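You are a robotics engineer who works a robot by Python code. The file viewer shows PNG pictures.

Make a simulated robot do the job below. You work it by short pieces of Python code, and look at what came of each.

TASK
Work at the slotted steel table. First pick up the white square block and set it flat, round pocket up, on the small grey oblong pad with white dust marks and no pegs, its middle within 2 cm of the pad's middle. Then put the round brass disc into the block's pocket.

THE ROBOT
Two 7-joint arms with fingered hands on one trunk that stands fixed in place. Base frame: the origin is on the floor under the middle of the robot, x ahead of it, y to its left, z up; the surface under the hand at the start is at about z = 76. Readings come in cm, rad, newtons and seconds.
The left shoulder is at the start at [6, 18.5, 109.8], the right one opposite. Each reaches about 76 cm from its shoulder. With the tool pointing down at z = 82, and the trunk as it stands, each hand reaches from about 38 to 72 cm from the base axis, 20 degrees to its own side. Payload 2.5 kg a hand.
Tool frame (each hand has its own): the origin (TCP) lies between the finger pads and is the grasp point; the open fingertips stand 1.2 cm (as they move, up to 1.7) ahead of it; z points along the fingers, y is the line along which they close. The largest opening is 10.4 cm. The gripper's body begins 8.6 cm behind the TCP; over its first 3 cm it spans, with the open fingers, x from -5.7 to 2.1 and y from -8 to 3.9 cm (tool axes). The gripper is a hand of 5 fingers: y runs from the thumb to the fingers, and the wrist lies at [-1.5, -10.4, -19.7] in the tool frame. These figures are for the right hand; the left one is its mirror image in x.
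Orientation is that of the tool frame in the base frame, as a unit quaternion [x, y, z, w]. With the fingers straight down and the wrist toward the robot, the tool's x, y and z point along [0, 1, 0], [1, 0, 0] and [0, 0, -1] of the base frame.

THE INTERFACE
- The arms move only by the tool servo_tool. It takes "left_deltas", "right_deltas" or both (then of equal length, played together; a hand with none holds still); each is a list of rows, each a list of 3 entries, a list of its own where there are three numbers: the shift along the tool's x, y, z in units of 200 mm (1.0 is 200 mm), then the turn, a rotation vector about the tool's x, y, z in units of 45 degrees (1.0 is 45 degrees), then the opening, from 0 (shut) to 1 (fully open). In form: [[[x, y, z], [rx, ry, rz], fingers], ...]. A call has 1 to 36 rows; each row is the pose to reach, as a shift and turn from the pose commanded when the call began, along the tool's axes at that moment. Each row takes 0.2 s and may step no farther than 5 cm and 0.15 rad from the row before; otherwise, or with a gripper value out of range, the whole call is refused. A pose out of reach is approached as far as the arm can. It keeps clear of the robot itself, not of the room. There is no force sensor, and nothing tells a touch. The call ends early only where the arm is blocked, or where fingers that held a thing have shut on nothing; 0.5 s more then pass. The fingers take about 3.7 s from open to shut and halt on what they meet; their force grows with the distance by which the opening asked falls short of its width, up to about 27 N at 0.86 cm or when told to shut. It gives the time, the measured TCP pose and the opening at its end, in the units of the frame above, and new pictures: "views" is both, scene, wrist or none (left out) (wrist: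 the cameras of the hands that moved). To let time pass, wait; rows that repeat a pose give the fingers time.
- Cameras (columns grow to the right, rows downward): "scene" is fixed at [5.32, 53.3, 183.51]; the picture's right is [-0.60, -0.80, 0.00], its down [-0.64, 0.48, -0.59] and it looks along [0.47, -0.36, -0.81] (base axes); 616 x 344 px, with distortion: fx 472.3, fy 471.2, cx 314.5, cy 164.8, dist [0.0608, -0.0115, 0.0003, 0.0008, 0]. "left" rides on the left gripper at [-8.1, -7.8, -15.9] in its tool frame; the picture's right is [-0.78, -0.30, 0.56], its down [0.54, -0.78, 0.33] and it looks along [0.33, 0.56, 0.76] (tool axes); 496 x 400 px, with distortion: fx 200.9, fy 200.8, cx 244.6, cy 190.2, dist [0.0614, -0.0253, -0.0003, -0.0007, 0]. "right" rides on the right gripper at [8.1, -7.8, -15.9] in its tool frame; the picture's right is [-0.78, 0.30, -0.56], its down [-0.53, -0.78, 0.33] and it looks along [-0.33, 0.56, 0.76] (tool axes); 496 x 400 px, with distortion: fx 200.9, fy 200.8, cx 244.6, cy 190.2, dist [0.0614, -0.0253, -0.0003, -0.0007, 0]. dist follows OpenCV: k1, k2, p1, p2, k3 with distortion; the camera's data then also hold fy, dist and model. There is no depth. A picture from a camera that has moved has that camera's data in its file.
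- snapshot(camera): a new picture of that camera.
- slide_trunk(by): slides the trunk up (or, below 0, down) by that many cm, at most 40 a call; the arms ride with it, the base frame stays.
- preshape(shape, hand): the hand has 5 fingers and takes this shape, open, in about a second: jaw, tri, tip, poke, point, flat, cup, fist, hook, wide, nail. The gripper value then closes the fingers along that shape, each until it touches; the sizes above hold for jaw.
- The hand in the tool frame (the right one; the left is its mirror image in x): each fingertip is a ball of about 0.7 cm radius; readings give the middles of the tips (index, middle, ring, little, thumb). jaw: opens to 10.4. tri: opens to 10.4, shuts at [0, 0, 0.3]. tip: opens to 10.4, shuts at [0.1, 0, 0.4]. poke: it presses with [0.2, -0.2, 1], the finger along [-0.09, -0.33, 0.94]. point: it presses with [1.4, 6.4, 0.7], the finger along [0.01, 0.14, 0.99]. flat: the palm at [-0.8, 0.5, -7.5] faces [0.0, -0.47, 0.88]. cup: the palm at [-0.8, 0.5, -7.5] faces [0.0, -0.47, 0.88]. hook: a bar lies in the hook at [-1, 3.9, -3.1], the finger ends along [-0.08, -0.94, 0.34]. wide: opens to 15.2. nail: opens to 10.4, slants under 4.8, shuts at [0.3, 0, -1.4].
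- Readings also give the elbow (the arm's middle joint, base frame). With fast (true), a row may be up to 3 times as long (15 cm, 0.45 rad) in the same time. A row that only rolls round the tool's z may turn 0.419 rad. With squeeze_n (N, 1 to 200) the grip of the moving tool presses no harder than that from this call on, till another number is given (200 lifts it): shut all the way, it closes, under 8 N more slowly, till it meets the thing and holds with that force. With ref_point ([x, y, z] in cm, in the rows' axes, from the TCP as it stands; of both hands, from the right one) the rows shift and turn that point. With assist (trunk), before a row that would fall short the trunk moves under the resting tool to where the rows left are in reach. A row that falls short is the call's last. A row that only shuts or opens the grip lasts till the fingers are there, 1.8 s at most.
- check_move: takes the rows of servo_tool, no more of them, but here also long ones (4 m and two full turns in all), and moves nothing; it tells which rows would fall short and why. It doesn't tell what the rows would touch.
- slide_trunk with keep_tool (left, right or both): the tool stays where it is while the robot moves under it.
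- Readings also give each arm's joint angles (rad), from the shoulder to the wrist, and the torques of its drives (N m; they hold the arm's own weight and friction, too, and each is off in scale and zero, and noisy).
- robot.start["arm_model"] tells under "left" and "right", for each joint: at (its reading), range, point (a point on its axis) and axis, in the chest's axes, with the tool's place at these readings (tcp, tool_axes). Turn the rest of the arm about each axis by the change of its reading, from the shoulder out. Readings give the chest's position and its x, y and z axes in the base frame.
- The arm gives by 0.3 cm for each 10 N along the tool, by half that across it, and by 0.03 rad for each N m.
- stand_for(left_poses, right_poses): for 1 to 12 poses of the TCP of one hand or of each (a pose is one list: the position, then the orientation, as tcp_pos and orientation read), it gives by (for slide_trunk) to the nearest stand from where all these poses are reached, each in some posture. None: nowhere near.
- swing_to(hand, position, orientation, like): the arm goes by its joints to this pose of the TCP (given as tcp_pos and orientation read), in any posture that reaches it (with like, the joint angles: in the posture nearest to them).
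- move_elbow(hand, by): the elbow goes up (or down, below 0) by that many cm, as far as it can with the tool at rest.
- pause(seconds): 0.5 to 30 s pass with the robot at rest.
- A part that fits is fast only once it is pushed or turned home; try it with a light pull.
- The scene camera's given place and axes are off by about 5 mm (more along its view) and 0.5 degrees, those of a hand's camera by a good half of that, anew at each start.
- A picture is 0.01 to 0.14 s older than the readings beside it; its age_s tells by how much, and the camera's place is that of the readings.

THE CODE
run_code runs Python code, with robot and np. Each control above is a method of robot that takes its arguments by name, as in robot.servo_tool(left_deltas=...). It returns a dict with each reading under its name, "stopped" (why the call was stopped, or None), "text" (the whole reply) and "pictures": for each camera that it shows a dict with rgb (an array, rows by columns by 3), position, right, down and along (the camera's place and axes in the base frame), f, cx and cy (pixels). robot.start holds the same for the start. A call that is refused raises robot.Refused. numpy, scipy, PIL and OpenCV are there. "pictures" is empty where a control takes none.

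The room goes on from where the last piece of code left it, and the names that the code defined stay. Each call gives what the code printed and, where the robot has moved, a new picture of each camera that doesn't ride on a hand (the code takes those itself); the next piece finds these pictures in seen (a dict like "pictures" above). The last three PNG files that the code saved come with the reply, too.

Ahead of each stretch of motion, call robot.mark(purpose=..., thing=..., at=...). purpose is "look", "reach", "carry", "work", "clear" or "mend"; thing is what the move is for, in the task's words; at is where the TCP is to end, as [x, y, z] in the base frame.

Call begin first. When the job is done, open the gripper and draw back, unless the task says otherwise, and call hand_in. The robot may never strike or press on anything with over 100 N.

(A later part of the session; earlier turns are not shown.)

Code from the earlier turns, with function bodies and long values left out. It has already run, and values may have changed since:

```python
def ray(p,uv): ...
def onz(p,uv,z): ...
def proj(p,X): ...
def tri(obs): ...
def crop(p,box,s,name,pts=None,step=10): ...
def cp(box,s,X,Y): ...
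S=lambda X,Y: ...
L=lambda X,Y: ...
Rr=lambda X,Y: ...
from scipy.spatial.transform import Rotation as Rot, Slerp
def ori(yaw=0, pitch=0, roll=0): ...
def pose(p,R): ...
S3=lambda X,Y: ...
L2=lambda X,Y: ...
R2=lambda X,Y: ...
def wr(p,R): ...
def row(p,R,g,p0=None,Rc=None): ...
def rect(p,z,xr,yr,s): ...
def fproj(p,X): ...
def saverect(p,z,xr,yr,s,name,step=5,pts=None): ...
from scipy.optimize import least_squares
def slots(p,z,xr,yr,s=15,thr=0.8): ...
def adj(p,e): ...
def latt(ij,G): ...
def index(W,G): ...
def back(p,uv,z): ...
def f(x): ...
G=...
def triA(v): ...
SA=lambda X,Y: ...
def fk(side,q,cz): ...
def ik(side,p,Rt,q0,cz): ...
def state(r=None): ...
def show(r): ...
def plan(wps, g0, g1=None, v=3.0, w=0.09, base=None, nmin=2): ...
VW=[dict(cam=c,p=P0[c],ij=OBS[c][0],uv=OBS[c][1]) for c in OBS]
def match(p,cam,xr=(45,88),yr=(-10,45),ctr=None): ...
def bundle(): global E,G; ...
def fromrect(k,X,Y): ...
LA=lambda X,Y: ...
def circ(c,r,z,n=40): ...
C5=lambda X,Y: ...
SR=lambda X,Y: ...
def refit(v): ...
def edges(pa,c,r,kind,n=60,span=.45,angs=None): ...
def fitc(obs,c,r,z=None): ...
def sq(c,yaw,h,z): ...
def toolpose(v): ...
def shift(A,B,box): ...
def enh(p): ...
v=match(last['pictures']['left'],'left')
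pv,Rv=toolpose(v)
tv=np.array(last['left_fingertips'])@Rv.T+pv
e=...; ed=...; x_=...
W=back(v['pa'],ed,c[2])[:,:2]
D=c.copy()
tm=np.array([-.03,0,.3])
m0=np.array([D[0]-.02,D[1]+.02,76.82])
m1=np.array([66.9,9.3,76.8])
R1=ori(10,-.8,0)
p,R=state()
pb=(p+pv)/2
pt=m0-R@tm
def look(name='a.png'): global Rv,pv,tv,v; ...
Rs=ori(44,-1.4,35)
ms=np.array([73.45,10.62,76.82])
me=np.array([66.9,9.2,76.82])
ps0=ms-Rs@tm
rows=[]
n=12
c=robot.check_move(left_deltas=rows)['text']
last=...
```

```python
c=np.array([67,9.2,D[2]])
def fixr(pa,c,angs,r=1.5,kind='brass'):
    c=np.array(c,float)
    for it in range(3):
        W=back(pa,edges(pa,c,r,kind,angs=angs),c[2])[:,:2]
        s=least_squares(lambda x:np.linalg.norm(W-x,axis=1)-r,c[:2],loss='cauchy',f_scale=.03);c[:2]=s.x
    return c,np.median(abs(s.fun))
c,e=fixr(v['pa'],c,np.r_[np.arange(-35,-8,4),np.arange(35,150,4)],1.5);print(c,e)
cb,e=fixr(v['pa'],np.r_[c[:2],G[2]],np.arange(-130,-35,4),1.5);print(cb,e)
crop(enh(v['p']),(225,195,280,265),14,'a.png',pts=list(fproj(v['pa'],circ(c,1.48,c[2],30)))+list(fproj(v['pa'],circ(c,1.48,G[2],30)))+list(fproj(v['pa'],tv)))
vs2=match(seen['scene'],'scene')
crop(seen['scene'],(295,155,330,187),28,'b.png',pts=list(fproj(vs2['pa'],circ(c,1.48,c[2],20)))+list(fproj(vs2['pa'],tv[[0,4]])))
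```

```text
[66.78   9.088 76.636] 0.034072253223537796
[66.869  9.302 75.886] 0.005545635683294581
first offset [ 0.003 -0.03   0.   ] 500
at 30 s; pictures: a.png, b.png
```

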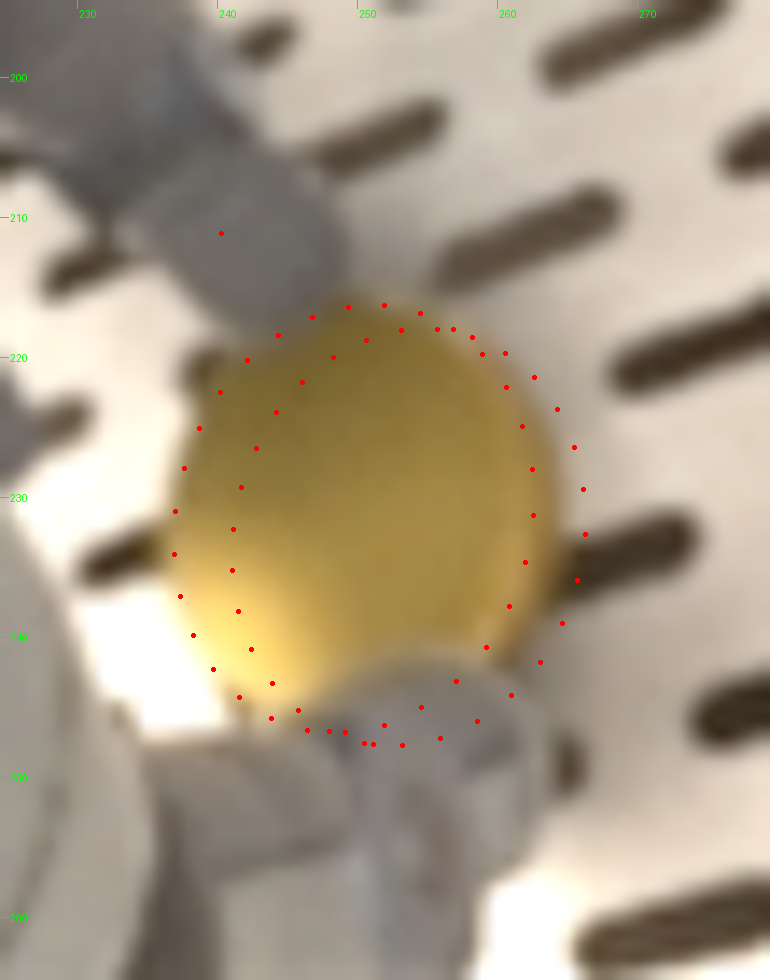

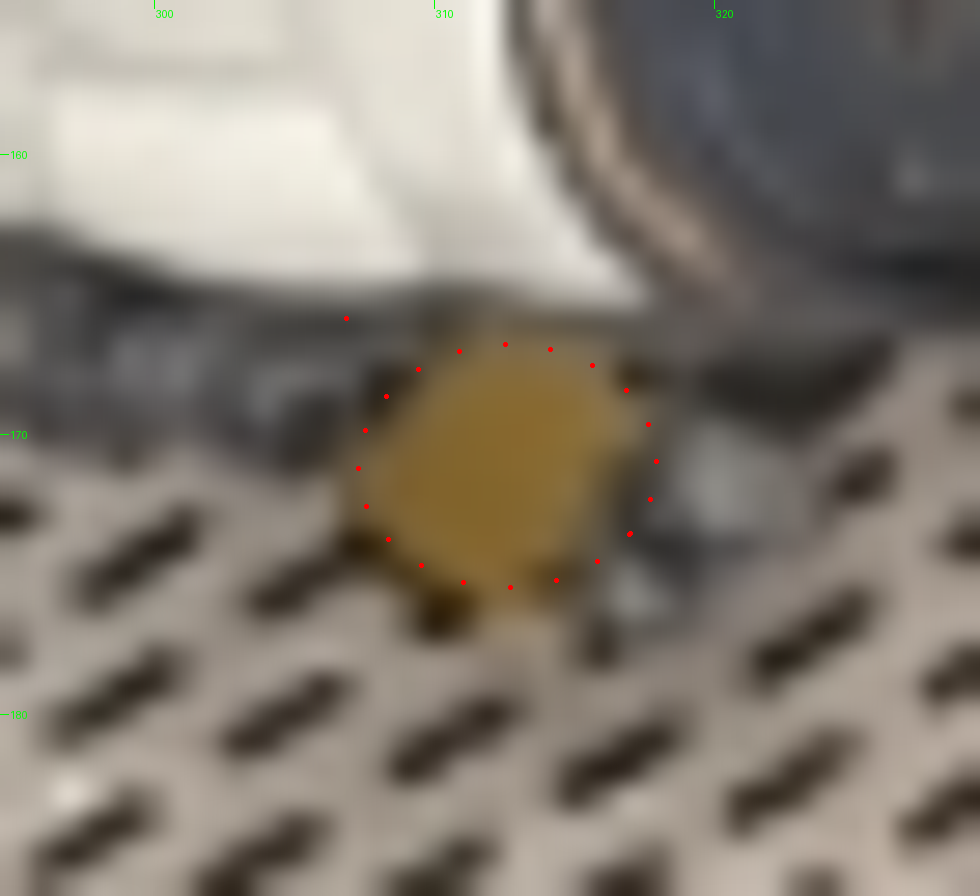

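```python
p,R=state()
d=np.array([-.1,0.02,-.52])
rows=[row(p,R,.39,p,R),row(p+d*.6,R,.39,p,R),row(p+d,R,.39,p,R),row(p+d,R,0,p,R)]
last=robot.servo_tool(left_deltas=rows,squeeze_n=5,views='wrist');show(last);look()
```

```text
stopped None
time 31.9
left_tcp_pos [67.0, 8.99, 77.21]
left_orientation [0.644, 0.765, -0.001, 0.004]
left_grip_width 3.19
left_fingertips [[-0.01, 2.3, 0.25], [0.77, -0.38, -5.59], [2.37, -0.74, -6.28], [3.57, -0.7, -6.78], [-0.04, -1.84, 0.21]]
left_joint angles [1.312, 0.049, -0.799, 0.682, 0.436, -1.257, 0.63]
left_joint torques [8.8, -0.08, 0.71, 1.16, 0.19, -0.44, -0.1]
left_elbow [32.57, 18.23, 92.56]
right_tcp_pos [52.09, -10.08, 99.05]
right_elbow [30.39, -29.37, 103.54]
chest position [-0.04, -0.05, 97.76]
tips base [[69.27, 9.37, 76.97], [66.47, 9.72, 82.79], [65.84, 11.24, 83.47], [65.67, 12.43, 83.96], [65.19, 8.64, 76.99]]
first offset [-0.044  0.045  0.   ] 279
vision [67.036  8.945 77.243] [[69.306  9.321 77.003]
 [65.23   8.594 77.026]] [67.268  8.957 77.014]
at 32 s; pictures: scene, a.png
```

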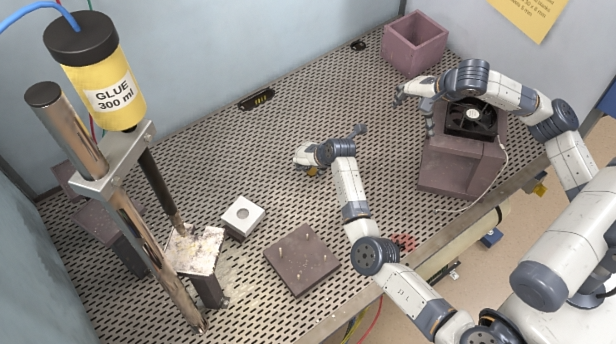

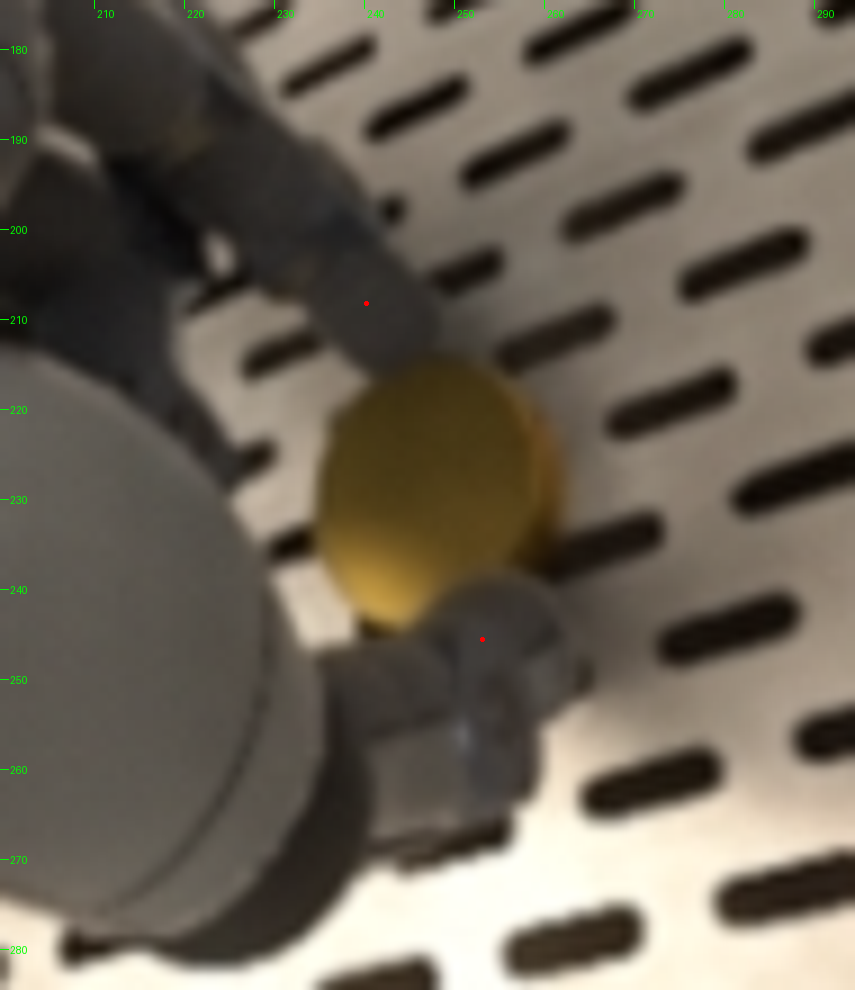

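```python
c,e=fixr(v['pa'],[67.1,9.1,D[2]],np.r_[np.arange(-35,-8,4),np.arange(35,150,4)],1.5);print(c,e)
cb,e=fixr(v['pa'],np.r_[c[:2],G[2]],np.arange(-130,-35,4),1.5);print(cb,e)
crop(enh(v['p']),(225,195,280,265),14,'a.png',pts=list(fproj(v['pa'],circ(c,1.48,c[2],30)))+list(fproj(v['pa'],circ(c,1.48,G[2],30)))+list(fproj(v['pa'],tv)))
vs2=match(seen['scene'],'scene')
crop(seen['scene'],(295,155,330,187),28,'b.png',pts=list(fproj(vs2['pa'],circ(c,1.48,c[2],20)))+list(fproj(vs2['pa'],tv[[0,4]])))
print('disc in tool',Rv.T@(c-pv))
```

```text
[67.039  9.141 76.636] 0.022950432430777434
[67.16   9.392 75.886] 0.028495758821664552
first offset [ 0.003 -0.031  0.   ] 499
disc in tool [0.197 0.033 0.606]
at 32 s; pictures: a.png, b.png
```

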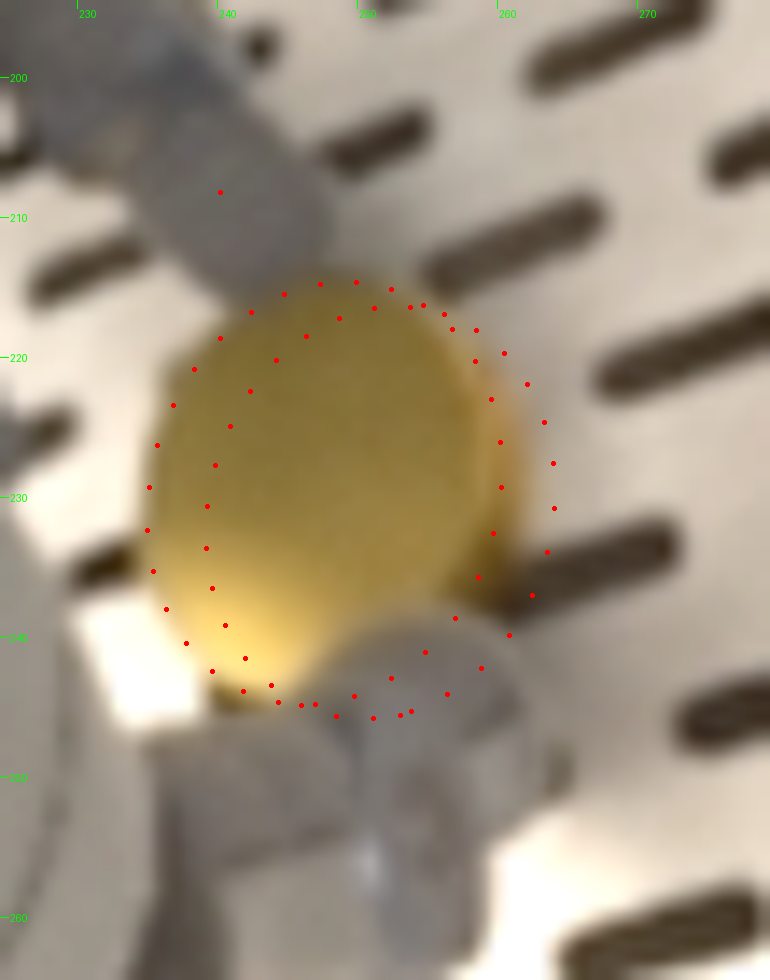

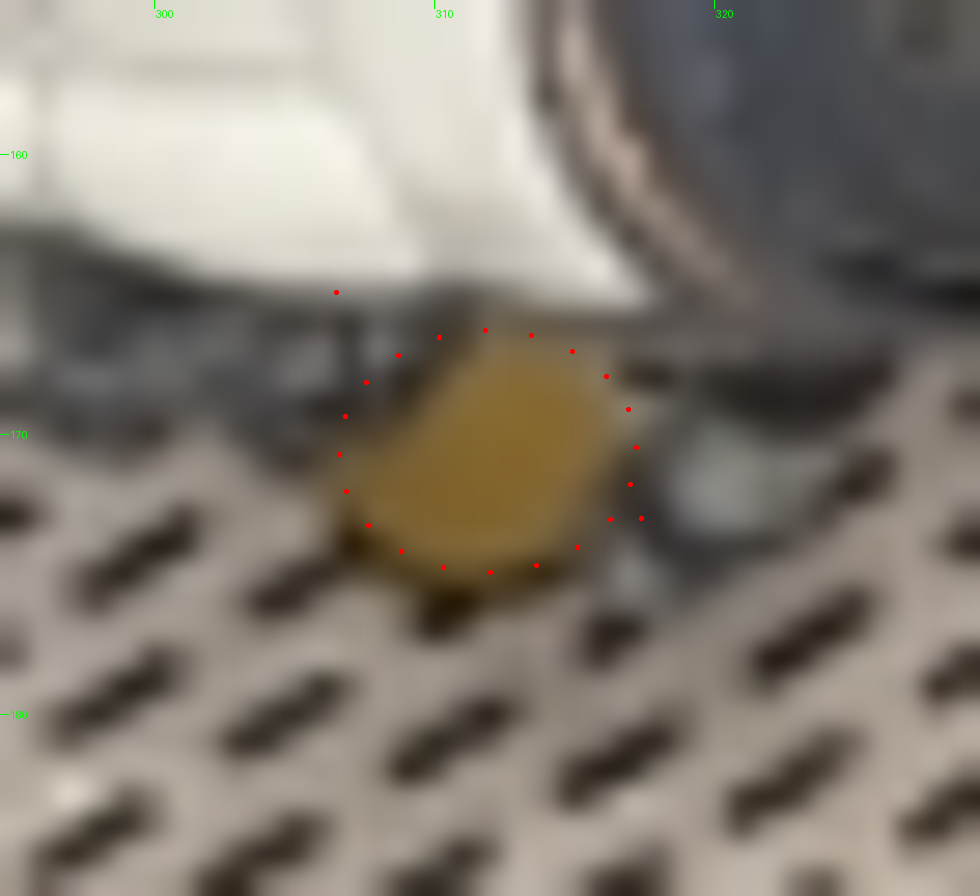

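```python
p,R=state();Rgd=R.copy();vg=v
robot.mark(purpose='carry',thing='round brass disc',at=[64.7,32.5,82.3])
rows=[row(p+[0,0,h],R,0,p,R) for h in (.2,.4,.65,1.1,1.7)]
last=robot.servo_tool(left_deltas=rows,views='wrist');show(last);look()
```

```text
stopped None
time 33.5
left_tcp_pos [66.81, 9.22, 78.21]
left_orientation [0.642, 0.767, -0.006, -0.003]
left_grip_width 2.65
left_fingertips [[0.01, 1.88, 0.23], [0.77, -0.38, -5.4], [2.53, -0.65, -6.15], [3.7, -0.76, -6.66], [-0.01, -1.49, 0.26]]
left_joint angles [1.34, 0.045, -0.789, 0.674, 0.447, -1.29, 0.616]
left_joint torques [17.38, -0.93, 1.88, 3.1, -0.38, 0.55, -0.02]
left_elbow [32.62, 18.03, 92.84]
right_tcp_pos [52.14, -10.06, 99.04]
right_elbow [30.27, -29.17, 103.8]
chest position [-0.04, -0.04, 97.91]
tips base [[68.66, 9.56, 77.96], [66.37, 9.94, 83.61], [65.8, 11.63, 84.36], [65.49, 12.76, 84.87], [65.34, 8.95, 77.97]]
first offset [-0.197 -0.068  0.   ] 292
vision [66.921  9.258 78.303] [[68.767  9.601 78.053]
 [65.454  8.982 78.059]] [67.11   9.292 78.056]
at 34 s; pictures: scene, a.png
```

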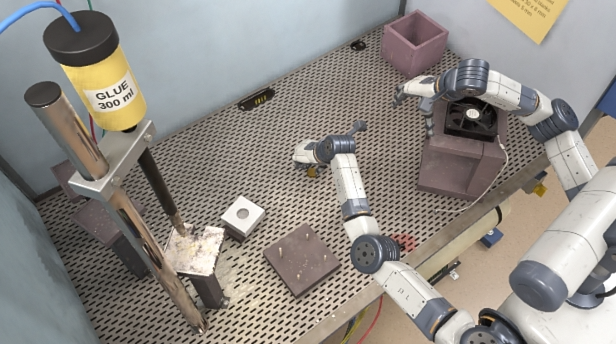

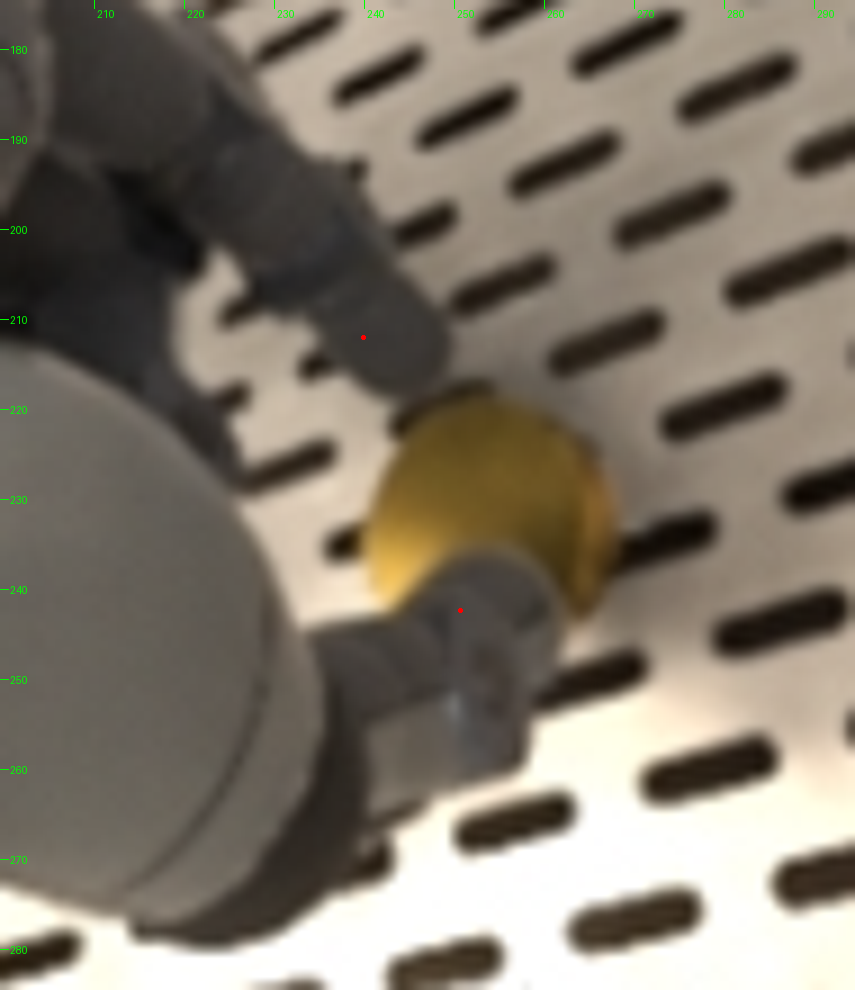

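```python
r=robot.snapshot(camera='left');print([k for k in r])
v2=match(r['pictures']['left'],'left')
c,e=fixr(v2['pa'],[67.1,9.15,D[2]],np.arange(-30,150,4),1.5);print(c,e)
crop(v2['p'],(200,175,295,285),9,'a.png',pts=fproj(v2['pa'],circ(c,1.46,c[2],24)))
sc=robot.snapshot(camera='scene')['pictures']['scene']
crop(sc,(295,155,330,187),28,'b.png',pts=fproj(vs2['pa'],circ(c,1.46,c[2],20)))
pr_=robot.snapshot(camera='right')['pictures']['right'];vr=match(pr_,'right',xr=(35,88),yr=(-20,20))
crop(enh(pr_),(90,105,145,155),16,'c.png',pts=fproj(vr['pa'],circ(c,1.46,c[2],20)))
```

```text
['stopped', 'text', 'taken', 'pictures']
first offset [-0.2   -0.067  0.   ] 299
[66.988  9.161 76.636] 0.19065235752804566
first offset [-0.067  0.076  0.   ] 479
at 34 s; pictures: a.png, b.png, c.png
```

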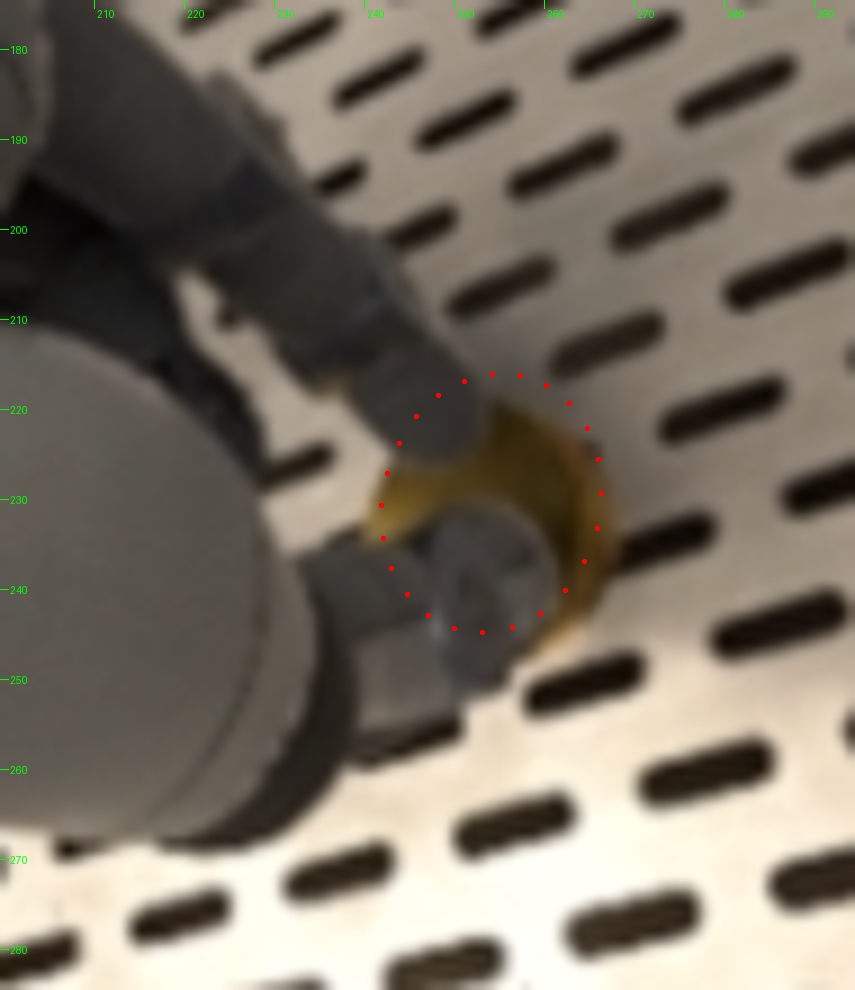

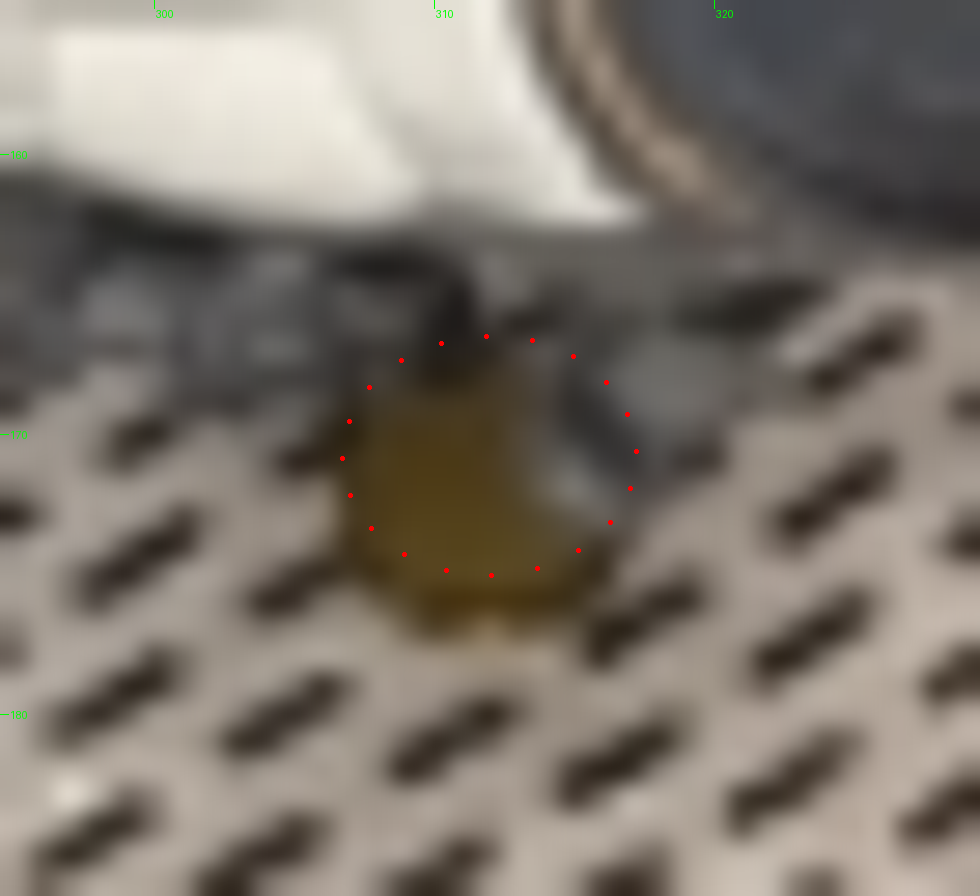

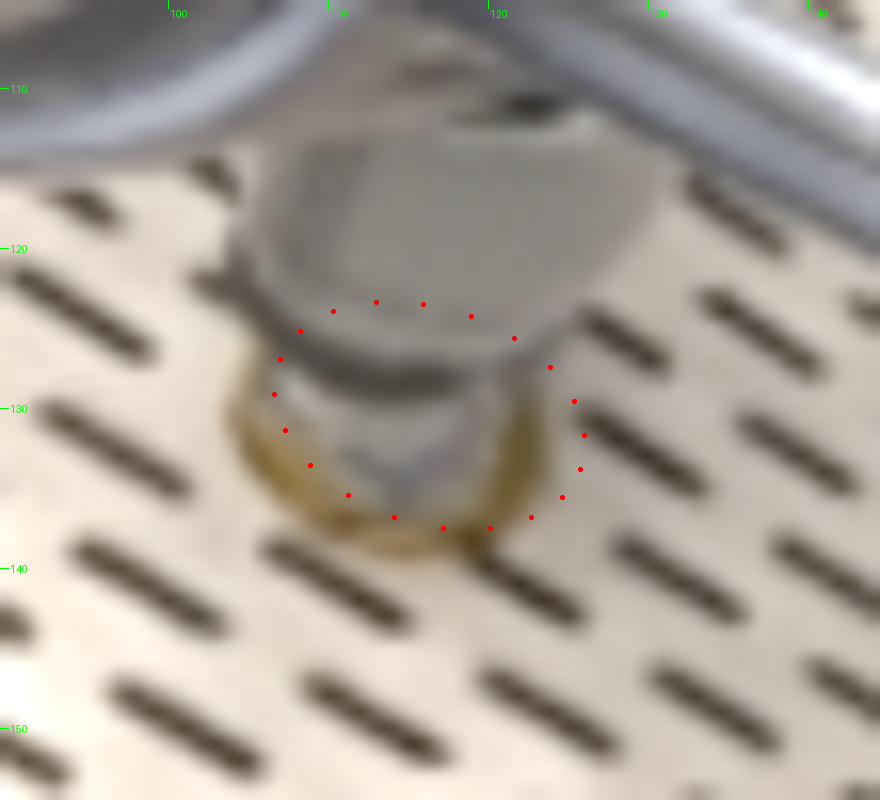

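```python
c,e=fixr(v['pa'],[66.85,9.5,D[2]],np.arange(-30,140,4),1.5);print(c,e);D=c.copy()
robot.mark(purpose='mend',thing='round brass disc',at=[66.8,9.7,75.6])
p,R=state()
last=robot.servo_tool(left_deltas=[row(p+[-.1,.3,.6],R,.15,p,R)],squeeze_n=200)
last=robot.preshape(shape='nail',hand='left');show(last)
last=robot.servo_tool(left_deltas=[[[0,0,0],[0,0,0],.40]],views='both');show(last);look()
c,e=fixr(v['pa'],D,np.arange(-30,140,4),1.5);print(c,e);D=c.copy()
crop(enh(v['p']),(185,165,295,285),8,'a.png',pts=list(fproj(v['pa'],tv))+list(fproj(v['pa'],circ(c,1.46,c[2],24))))
crop(enh(last['pictures']['scene']),(285,140,335,187),20,'b.png',pts=fproj(vs2['pa'],tv))
pr_=robot.snapshot(camera='right')['pictures']['right']
crop(enh(pr_),(85,95,145,155),16,'c.png',pts=fproj(vr['pa'],tv))
```

```text
[66.87   9.395 76.636] 0.09282329238980203
stopped None
time 35.7
left_tcp_pos [66.64, 9.34, 78.83]
left_orientation [0.643, 0.766, -0.006, -0.003]
left_grip_width 9.81
left_fingertips [[0.01, 5.75, 0.26], [0.73, -0.34, -4.76], [2.45, -0.64, -5.6], [3.67, -0.92, -6.14], [-0.02, -5.89, 0.22]]
left_joint angles [1.342, 0.058, -0.785, 0.696, 0.45, -1.309, 0.613]
left_joint torques [16.89, -0.74, 1.93, 3.24, -0.39, 0.53, -0.01]
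left_elbow [32.79, 18.43, 93.26]
right_tcp_pos [52.04, -10.05, 99.15]
right_elbow [30.27, -29.17, 103.8]
chest position [-0.04, -0.04, 97.91]
tips base [[72.3, 10.34, 78.49], [66.24, 10.03, 83.59], [65.65, 11.67, 84.43], [65.17, 12.83, 84.97], [60.84, 8.3, 78.69]]
stopped None
time 37.0
left_tcp_pos [66.64, 9.35, 78.82]
left_orientation [0.643, 0.766, -0.006, -0.003]
left_grip_width 4.06
left_fingertips [[-0.03, 2.74, -1.27], [0.88, -0.29, -4.65], [2.5, -0.7, -5.55], [3.6, -0.75, -6.18], [-0.12, -2.96, -1.49]]
left_joint angles [1.342, 0.058, -0.785, 0.696, 0.45, -1.309, 0.613]
left_joint torques [16.99, -0.38, 1.88, 3.26, -0.4, 0.54, -0.02]
left_elbow [32.79, 18.43, 93.26]
right_tcp_pos [52.04, -10.05, 99.15]
right_elbow [30.27, -29.17, 103.8]
chest position [-0.04, -0.04, 97.91]
tips base [[69.36, 9.8, 80.05], [66.26, 10.19, 83.47], [65.59, 11.72, 84.37], [65.35, 12.8, 85.0], [63.76, 8.73, 80.35]]
first offset [-0.087 -0.027  0.   ] 279
vision [66.66   9.343 78.928] [[69.378  9.793 80.167]
 [63.782  8.716 80.452]] [66.58   9.255 80.309]
[66.85   9.427 76.636] 0.06743258827032839
at 37 s; pictures: scene, a.png, b.png, c.png
```

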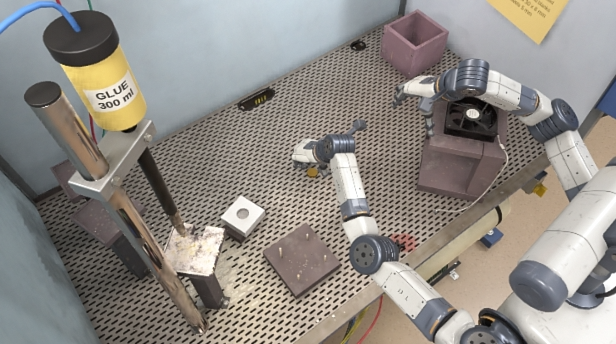

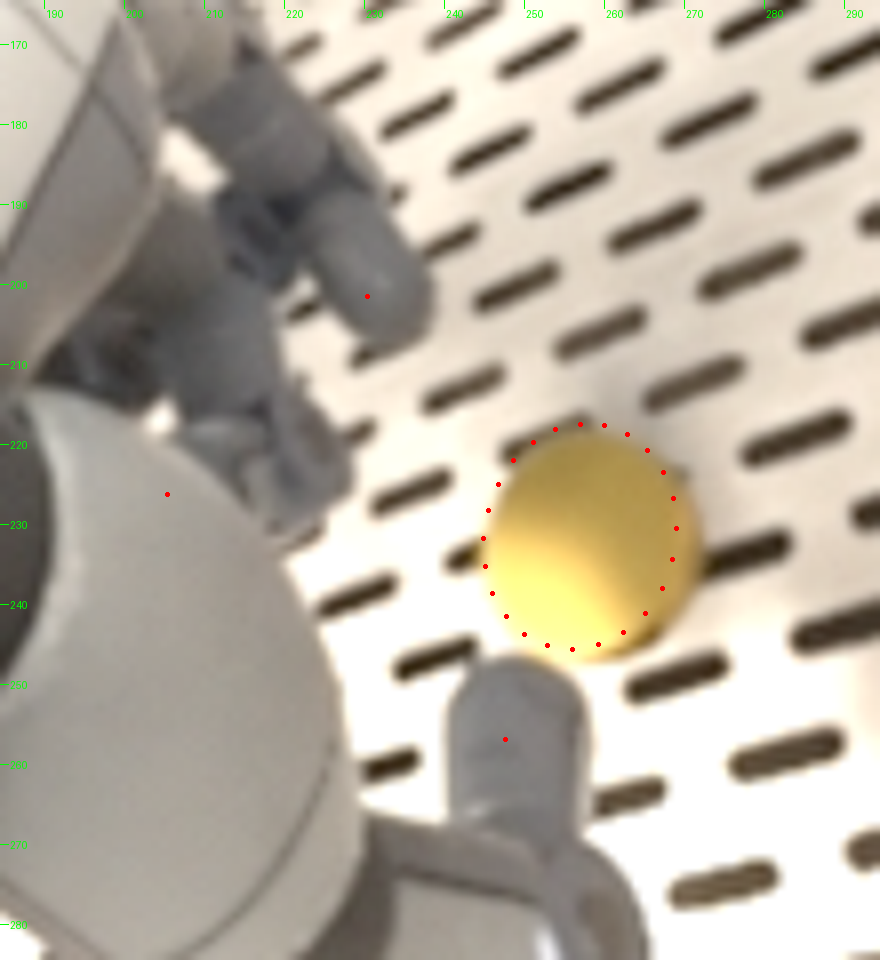

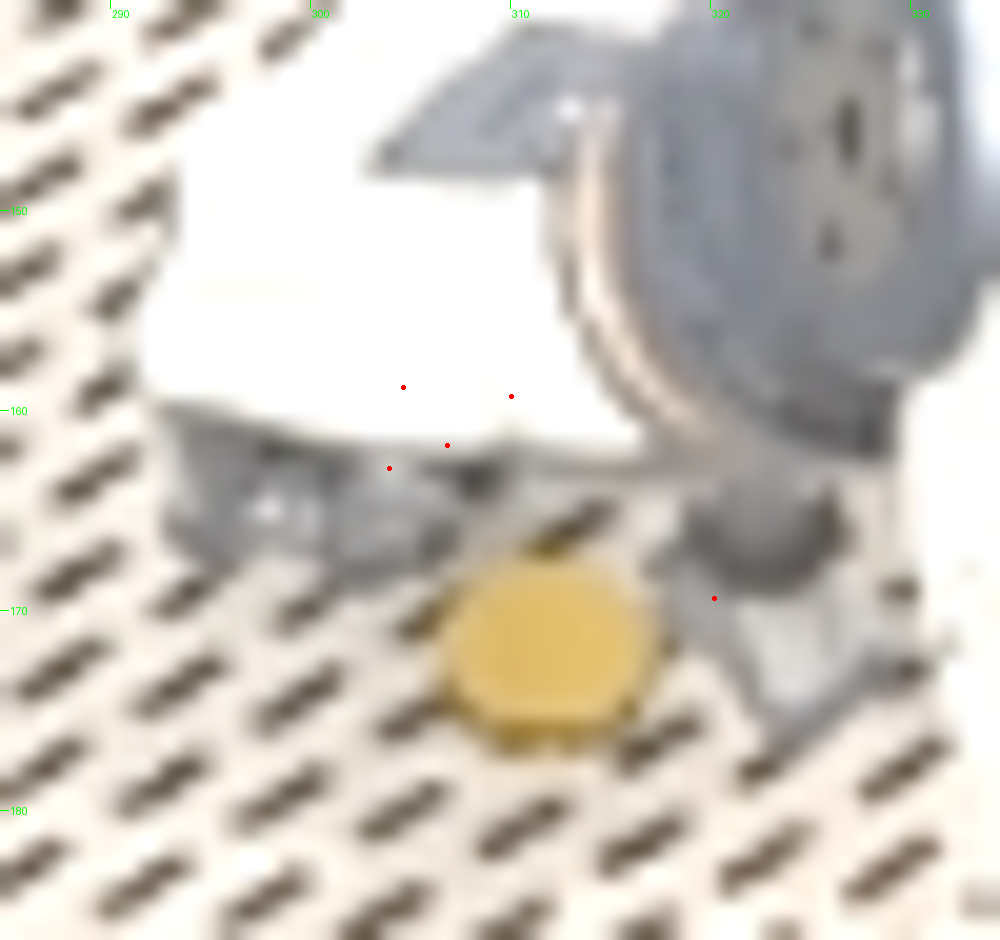

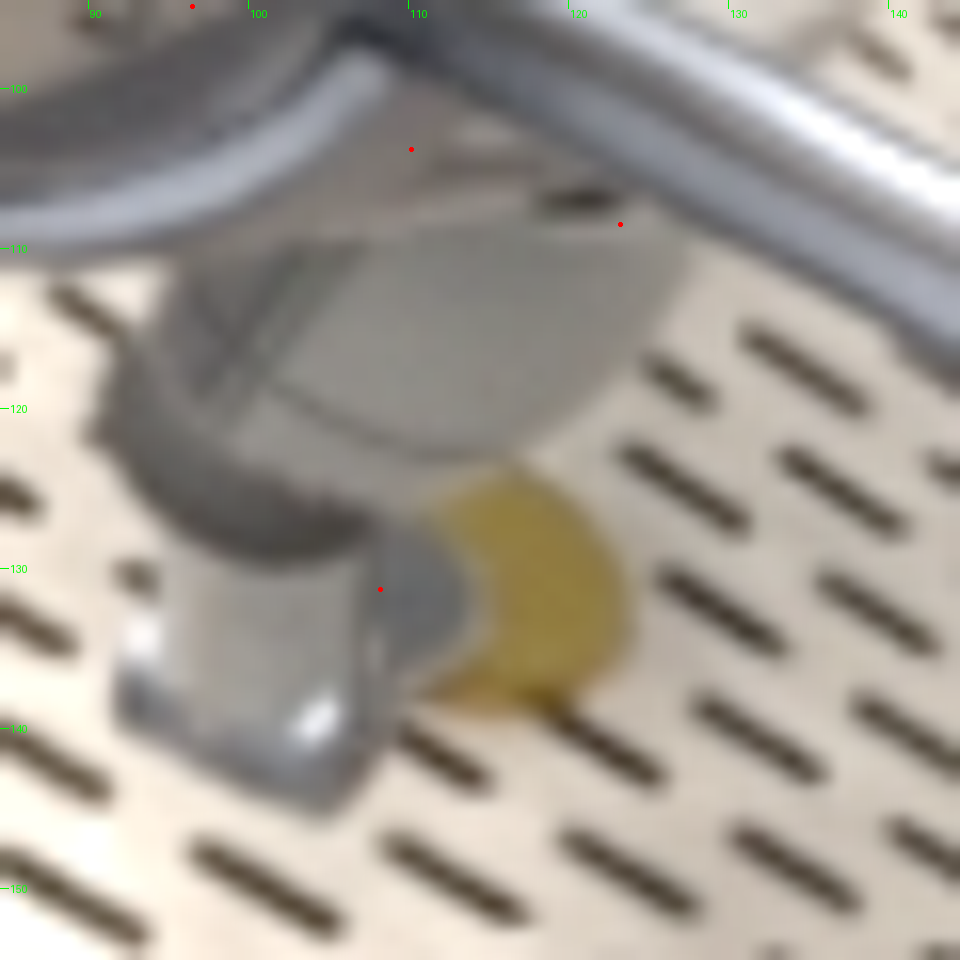

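```python
print(onz(vs2['pa'],(312.05,171.75),D[2]-.03),fixr(vr['pa'],D,np.arange(-80,30,4),1.46),fixr(v['pa'],D,np.arange(-30,150,4),1.44))
D=np.array([66.8,9.43,D[2]])
p,R=state();Rn=ori(10,.3,0)
pt=np.r_[D[:2],75.75]-Rn@np.array([-.2,0,0]);print(pt-pv)
rows,ps=plan([np.r_[pt[:2],78],np.r_[pt[:2],77],pt,Rn],.40,v=.55,base=(pv,R))
c=robot.check_move(left_deltas=rows)['text'];print(c)
if c.startswith('every'):
    last=robot.servo_tool(left_deltas=rows,views='wrist');show(last);look()
    crop(enh(v['p']),(185,165,295,285),8,'a.png',pts=list(fproj(v['pa'],tv))+list(fproj(v['pa'],circ(D,1.45,D[2],24))))
```

```text
[66.721  9.337 76.606] (array([66.887,  9.537, 76.636]), np.float64(0.03795449117010197)) (array([66.92 ,  9.533, 76.636]), np.float64(0.07460963095440021))
[ 0.105  0.284 -3.178]
every row is in reach
left fingertips at the last pose, as now bent (base frame): [[69.6, 10.1, 76.9], [66.3, 10.6, 80.3], [65.6, 12.1, 81.1], [65.3, 13.1, 81.8], [63.9, 9.1, 77.1]]
stopped None
time 38.6
left_tcp_pos [66.74, 9.78, 75.61]
left_orientation [0.643, 0.766, 0.004, 0.002]
left_grip_width 4.06
left_fingertips [[-0.03, 2.74, -1.27], [0.88, -0.29, -4.65], [2.5, -0.7, -5.55], [3.6, -0.75, -6.18], [-0.12, -2.96, -1.49]]
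left_joint angles [1.271, 0.073, -0.799, 0.721, 0.415, -1.244, 0.637]
left_joint torques [17.18, -0.71, 2.06, 3.12, -0.38, 0.6, -0.06]
left_elbow [32.26, 19.0, 91.32]
right_tcp_pos [52.04, -10.05, 99.15]
right_elbow [30.27, -29.17, 103.8]
chest position [-0.04, -0.04, 97.91]
tips base [[69.43, 10.22, 76.9], [66.26, 10.58, 80.26], [65.57, 12.1, 81.16], [65.33, 13.17, 81.79], [63.83, 9.14, 77.07]]
first offset [0.069 0.106 0.   ] 271
vision [66.619  9.649 75.673] [[69.312 10.092 76.965]
 [63.713  9.012 77.139]] [66.513  9.552 77.052]
at 39 s; pictures: scene, a.png
```

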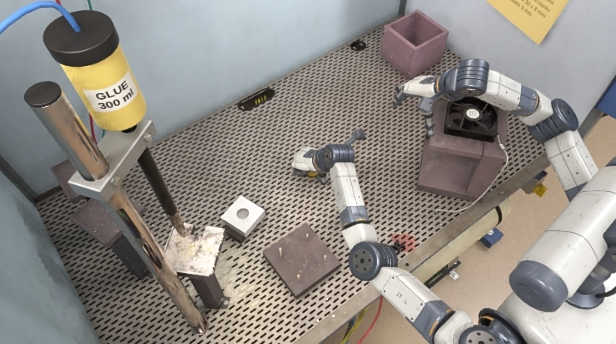

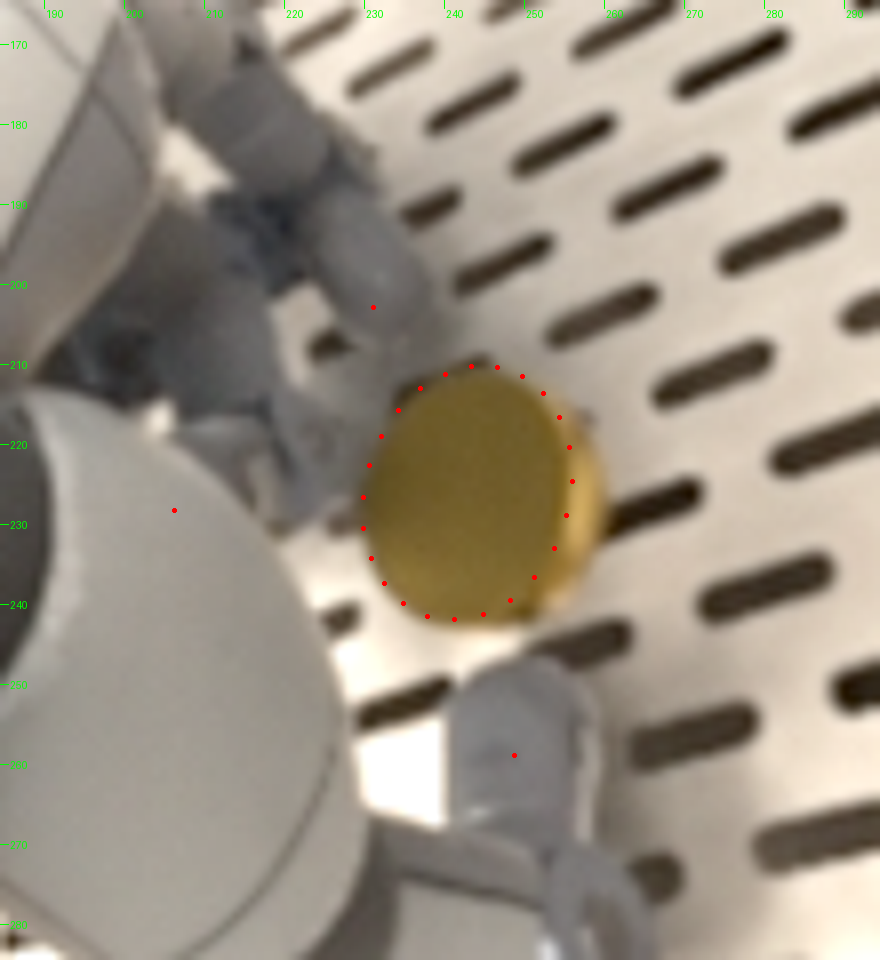

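```python
VW.append(v)
for dz in (.33,.18,.18):
    p,R=state()
    last=robot.servo_tool(left_deltas=[row(p+[0.0,0,-dz],R,.40,p,R)])
    print(last['left_tcp_pos'],last['left_joint torques'],last['left_fingertips'])
    if last['left_joint torques'][0]<15.6: break
last=robot.servo_tool(left_deltas=[[[0,0,0],[0,0,0],0.0]],squeeze_n=5,views='wrist');show(last);look()
crop(enh(v['p']),(185,165,295,285),8,'a.png',pts=list(fproj(v['pa'],tv))+list(fproj(v['pa'],circ(D,1.45,D[2],24))))
```

```text
[66.74, 9.73, 75.29] [15.13, -1.23, 1.62, 2.28, -0.18, 0.29, -0.07] [[-0.13, 2.78, -1.4], [0.88, -0.29, -4.65], [2.5, -0.7, -5.55], [3.6, -0.75, -6.18], [-0.12, -2.96, -1.49]]
stopped None
time 41.3
left_tcp_pos [66.72, 9.71, 75.3]
left_orientation [0.643, 0.766, 0.004, 0.002]
left_grip_width 2.45
left_fingertips [[-0.42, 1.89, -1.38], [0.93, -0.35, -5.08], [2.55, -0.72, -5.93], [3.53, -0.76, -6.49], [-0.21, -2.06, -1.55]]
left_joint angles [1.264, 0.073, -0.799, 0.723, 0.412, -1.239, 0.642]
left_joint torques [14.76, -0.37, 1.67, 2.58, -0.18, 0.3, -0.04]
left_elbow [32.12, 18.94, 90.74]
right_tcp_pos [52.01, -10.05, 99.17]
right_elbow [30.27, -29.17, 103.8]
chest position [-0.07, -0.04, 97.92]
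tips base [[68.64, 9.62, 76.7], [66.17, 10.55, 80.38], [65.52, 12.08, 81.23], [65.31, 13.03, 81.79], [64.71, 9.14, 76.83]]
first offset [-0.066 -0.019  0.   ] 275
vision [66.718  9.707 75.397] [[68.641  9.609 76.792]
 [64.712  9.138 76.927]] [66.676  9.374 76.86 ]
at 41 s; pictures: scene, a.png
```

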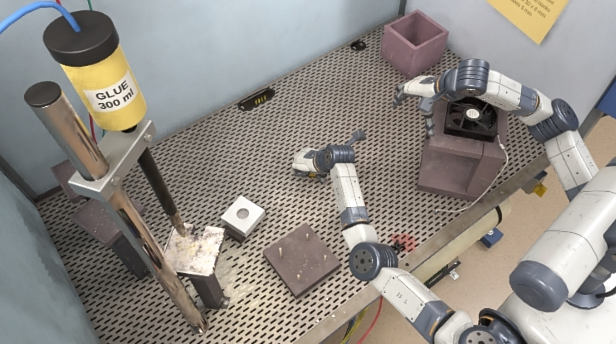

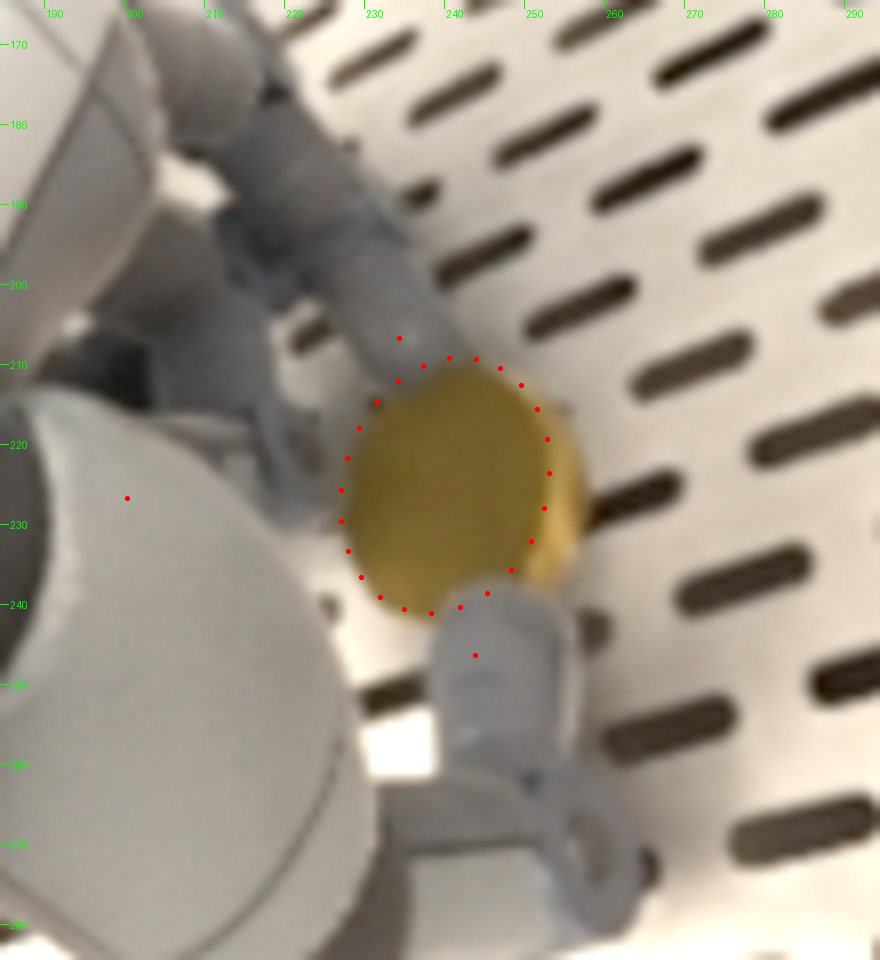

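```python
p,R=state();Rgd=R.copy();vg=v;pvg,Rvg=pv.copy(),Rv.copy()
robot.mark(purpose='carry',thing='round brass disc',at=[64.8,32.9,80.5])
rows=[row(p+[0,0,h],R,0,p,R) for h in (.8,1.6)]
last=robot.servo_tool(left_deltas=rows,views='wrist');show(last);look()
crop(enh(v['p']),(185,165,295,285),8,'a.png',pts=list(fproj(v['pa'],tv))+list(fproj(vg['pa'],circ(D,1.45,D[2],24))))
```

```text
stopped None
time 42.8
left_tcp_pos [66.82, 9.73, 76.82]
left_orientation [0.643, 0.766, 0.003, 0.002]
left_grip_width 2.17
left_fingertips [[-0.23, 1.81, -1.33], [0.92, -0.21, -5.66], [2.58, -0.61, -6.44], [3.76, -0.56, -6.87], [-0.18, -2.14, -1.47]]
left_joint angles [1.293, 0.07, -0.789, 0.721, 0.421, -1.269, 0.627]
left_joint torques [17.54, -0.96, 2.06, 3.25, -0.35, 0.59, -0.04]
left_elbow [32.41, 18.9, 92.03]
right_tcp_pos [52.04, -10.05, 99.15]
right_elbow [30.27, -29.17, 103.8]
chest position [-0.04, -0.04, 97.91]
tips base [[68.63, 9.81, 78.16], [66.41, 10.59, 82.48], [65.73, 12.15, 83.26], [65.57, 13.32, 83.69], [64.73, 9.18, 78.27]]
first offset [ 0.007 -0.004  0.   ] 278
vision [66.734  9.703 76.908] [[68.546  9.787 78.252]
 [64.647  9.15  78.361]] [66.597  9.469 78.307]
at 43 s; pictures: scene, a.png
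```

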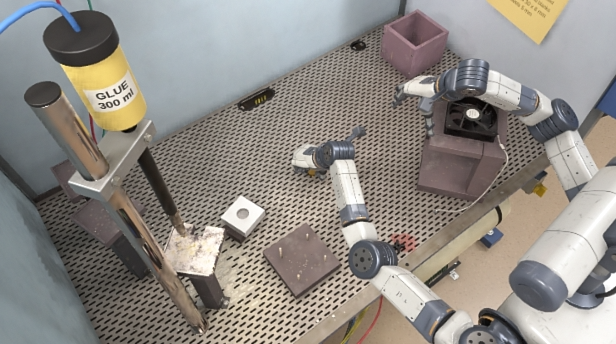

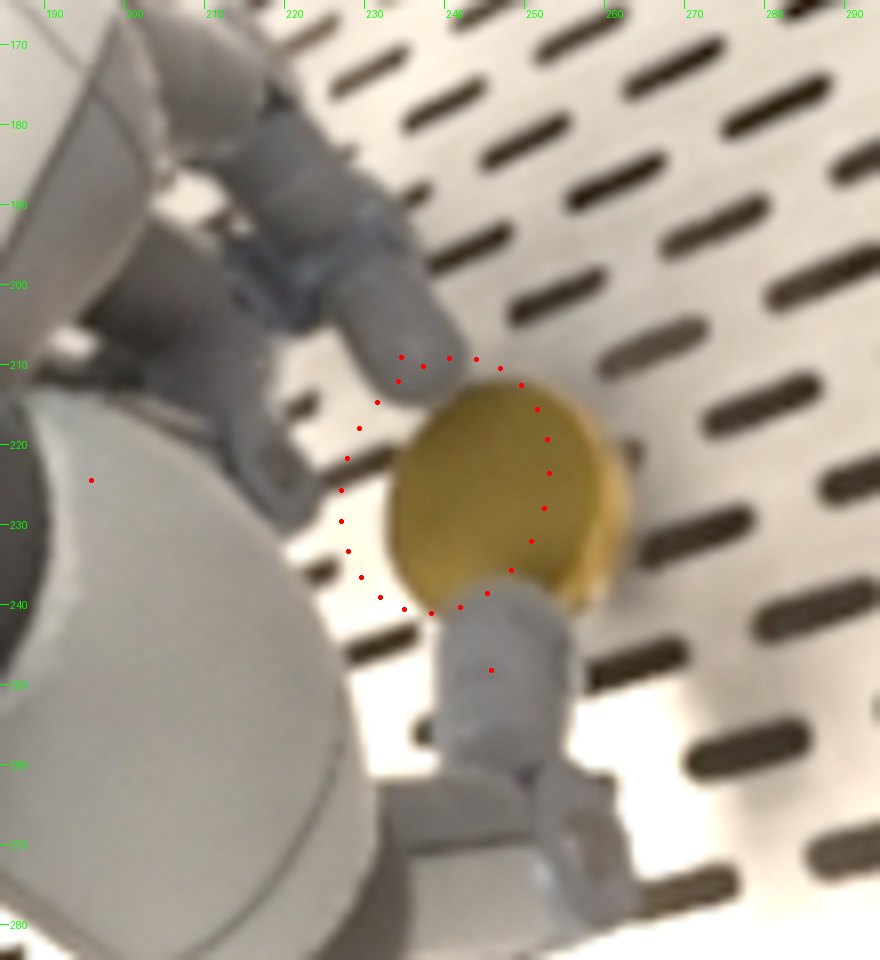

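```python
vl=v
r=robot.snapshot(camera='left')
v2=match(r['pictures']['left'],'left')
crop(enh(v2['p']),(185,165,295,285),8,'a.png',pts=fproj(v2['pa'],circ(D,1.45,D[2],24)))
sc=robot.snapshot(camera='scene')['pictures']['scene']
crop(sc,(295,155,330,187),28,'b.png',pts=fproj(vs2['pa'],circ(D,1.46,D[2],20)))
pr_=robot.snapshot(camera='right')['pictures']['right'];vr=match(pr_,'right',xr=(35,88),yr=(-20,20))
crop(enh(pr_),(90,105,145,155),16,'c.png',pts=fproj(vr['pa'],circ(D,1.46,D[2],20)))
```

```text
first offset [ 0.007 -0.004  0.   ] 278
first offset [-0.066  0.067  0.   ] 483
at 43 s; pictures: a.png, b.png, c.png
```

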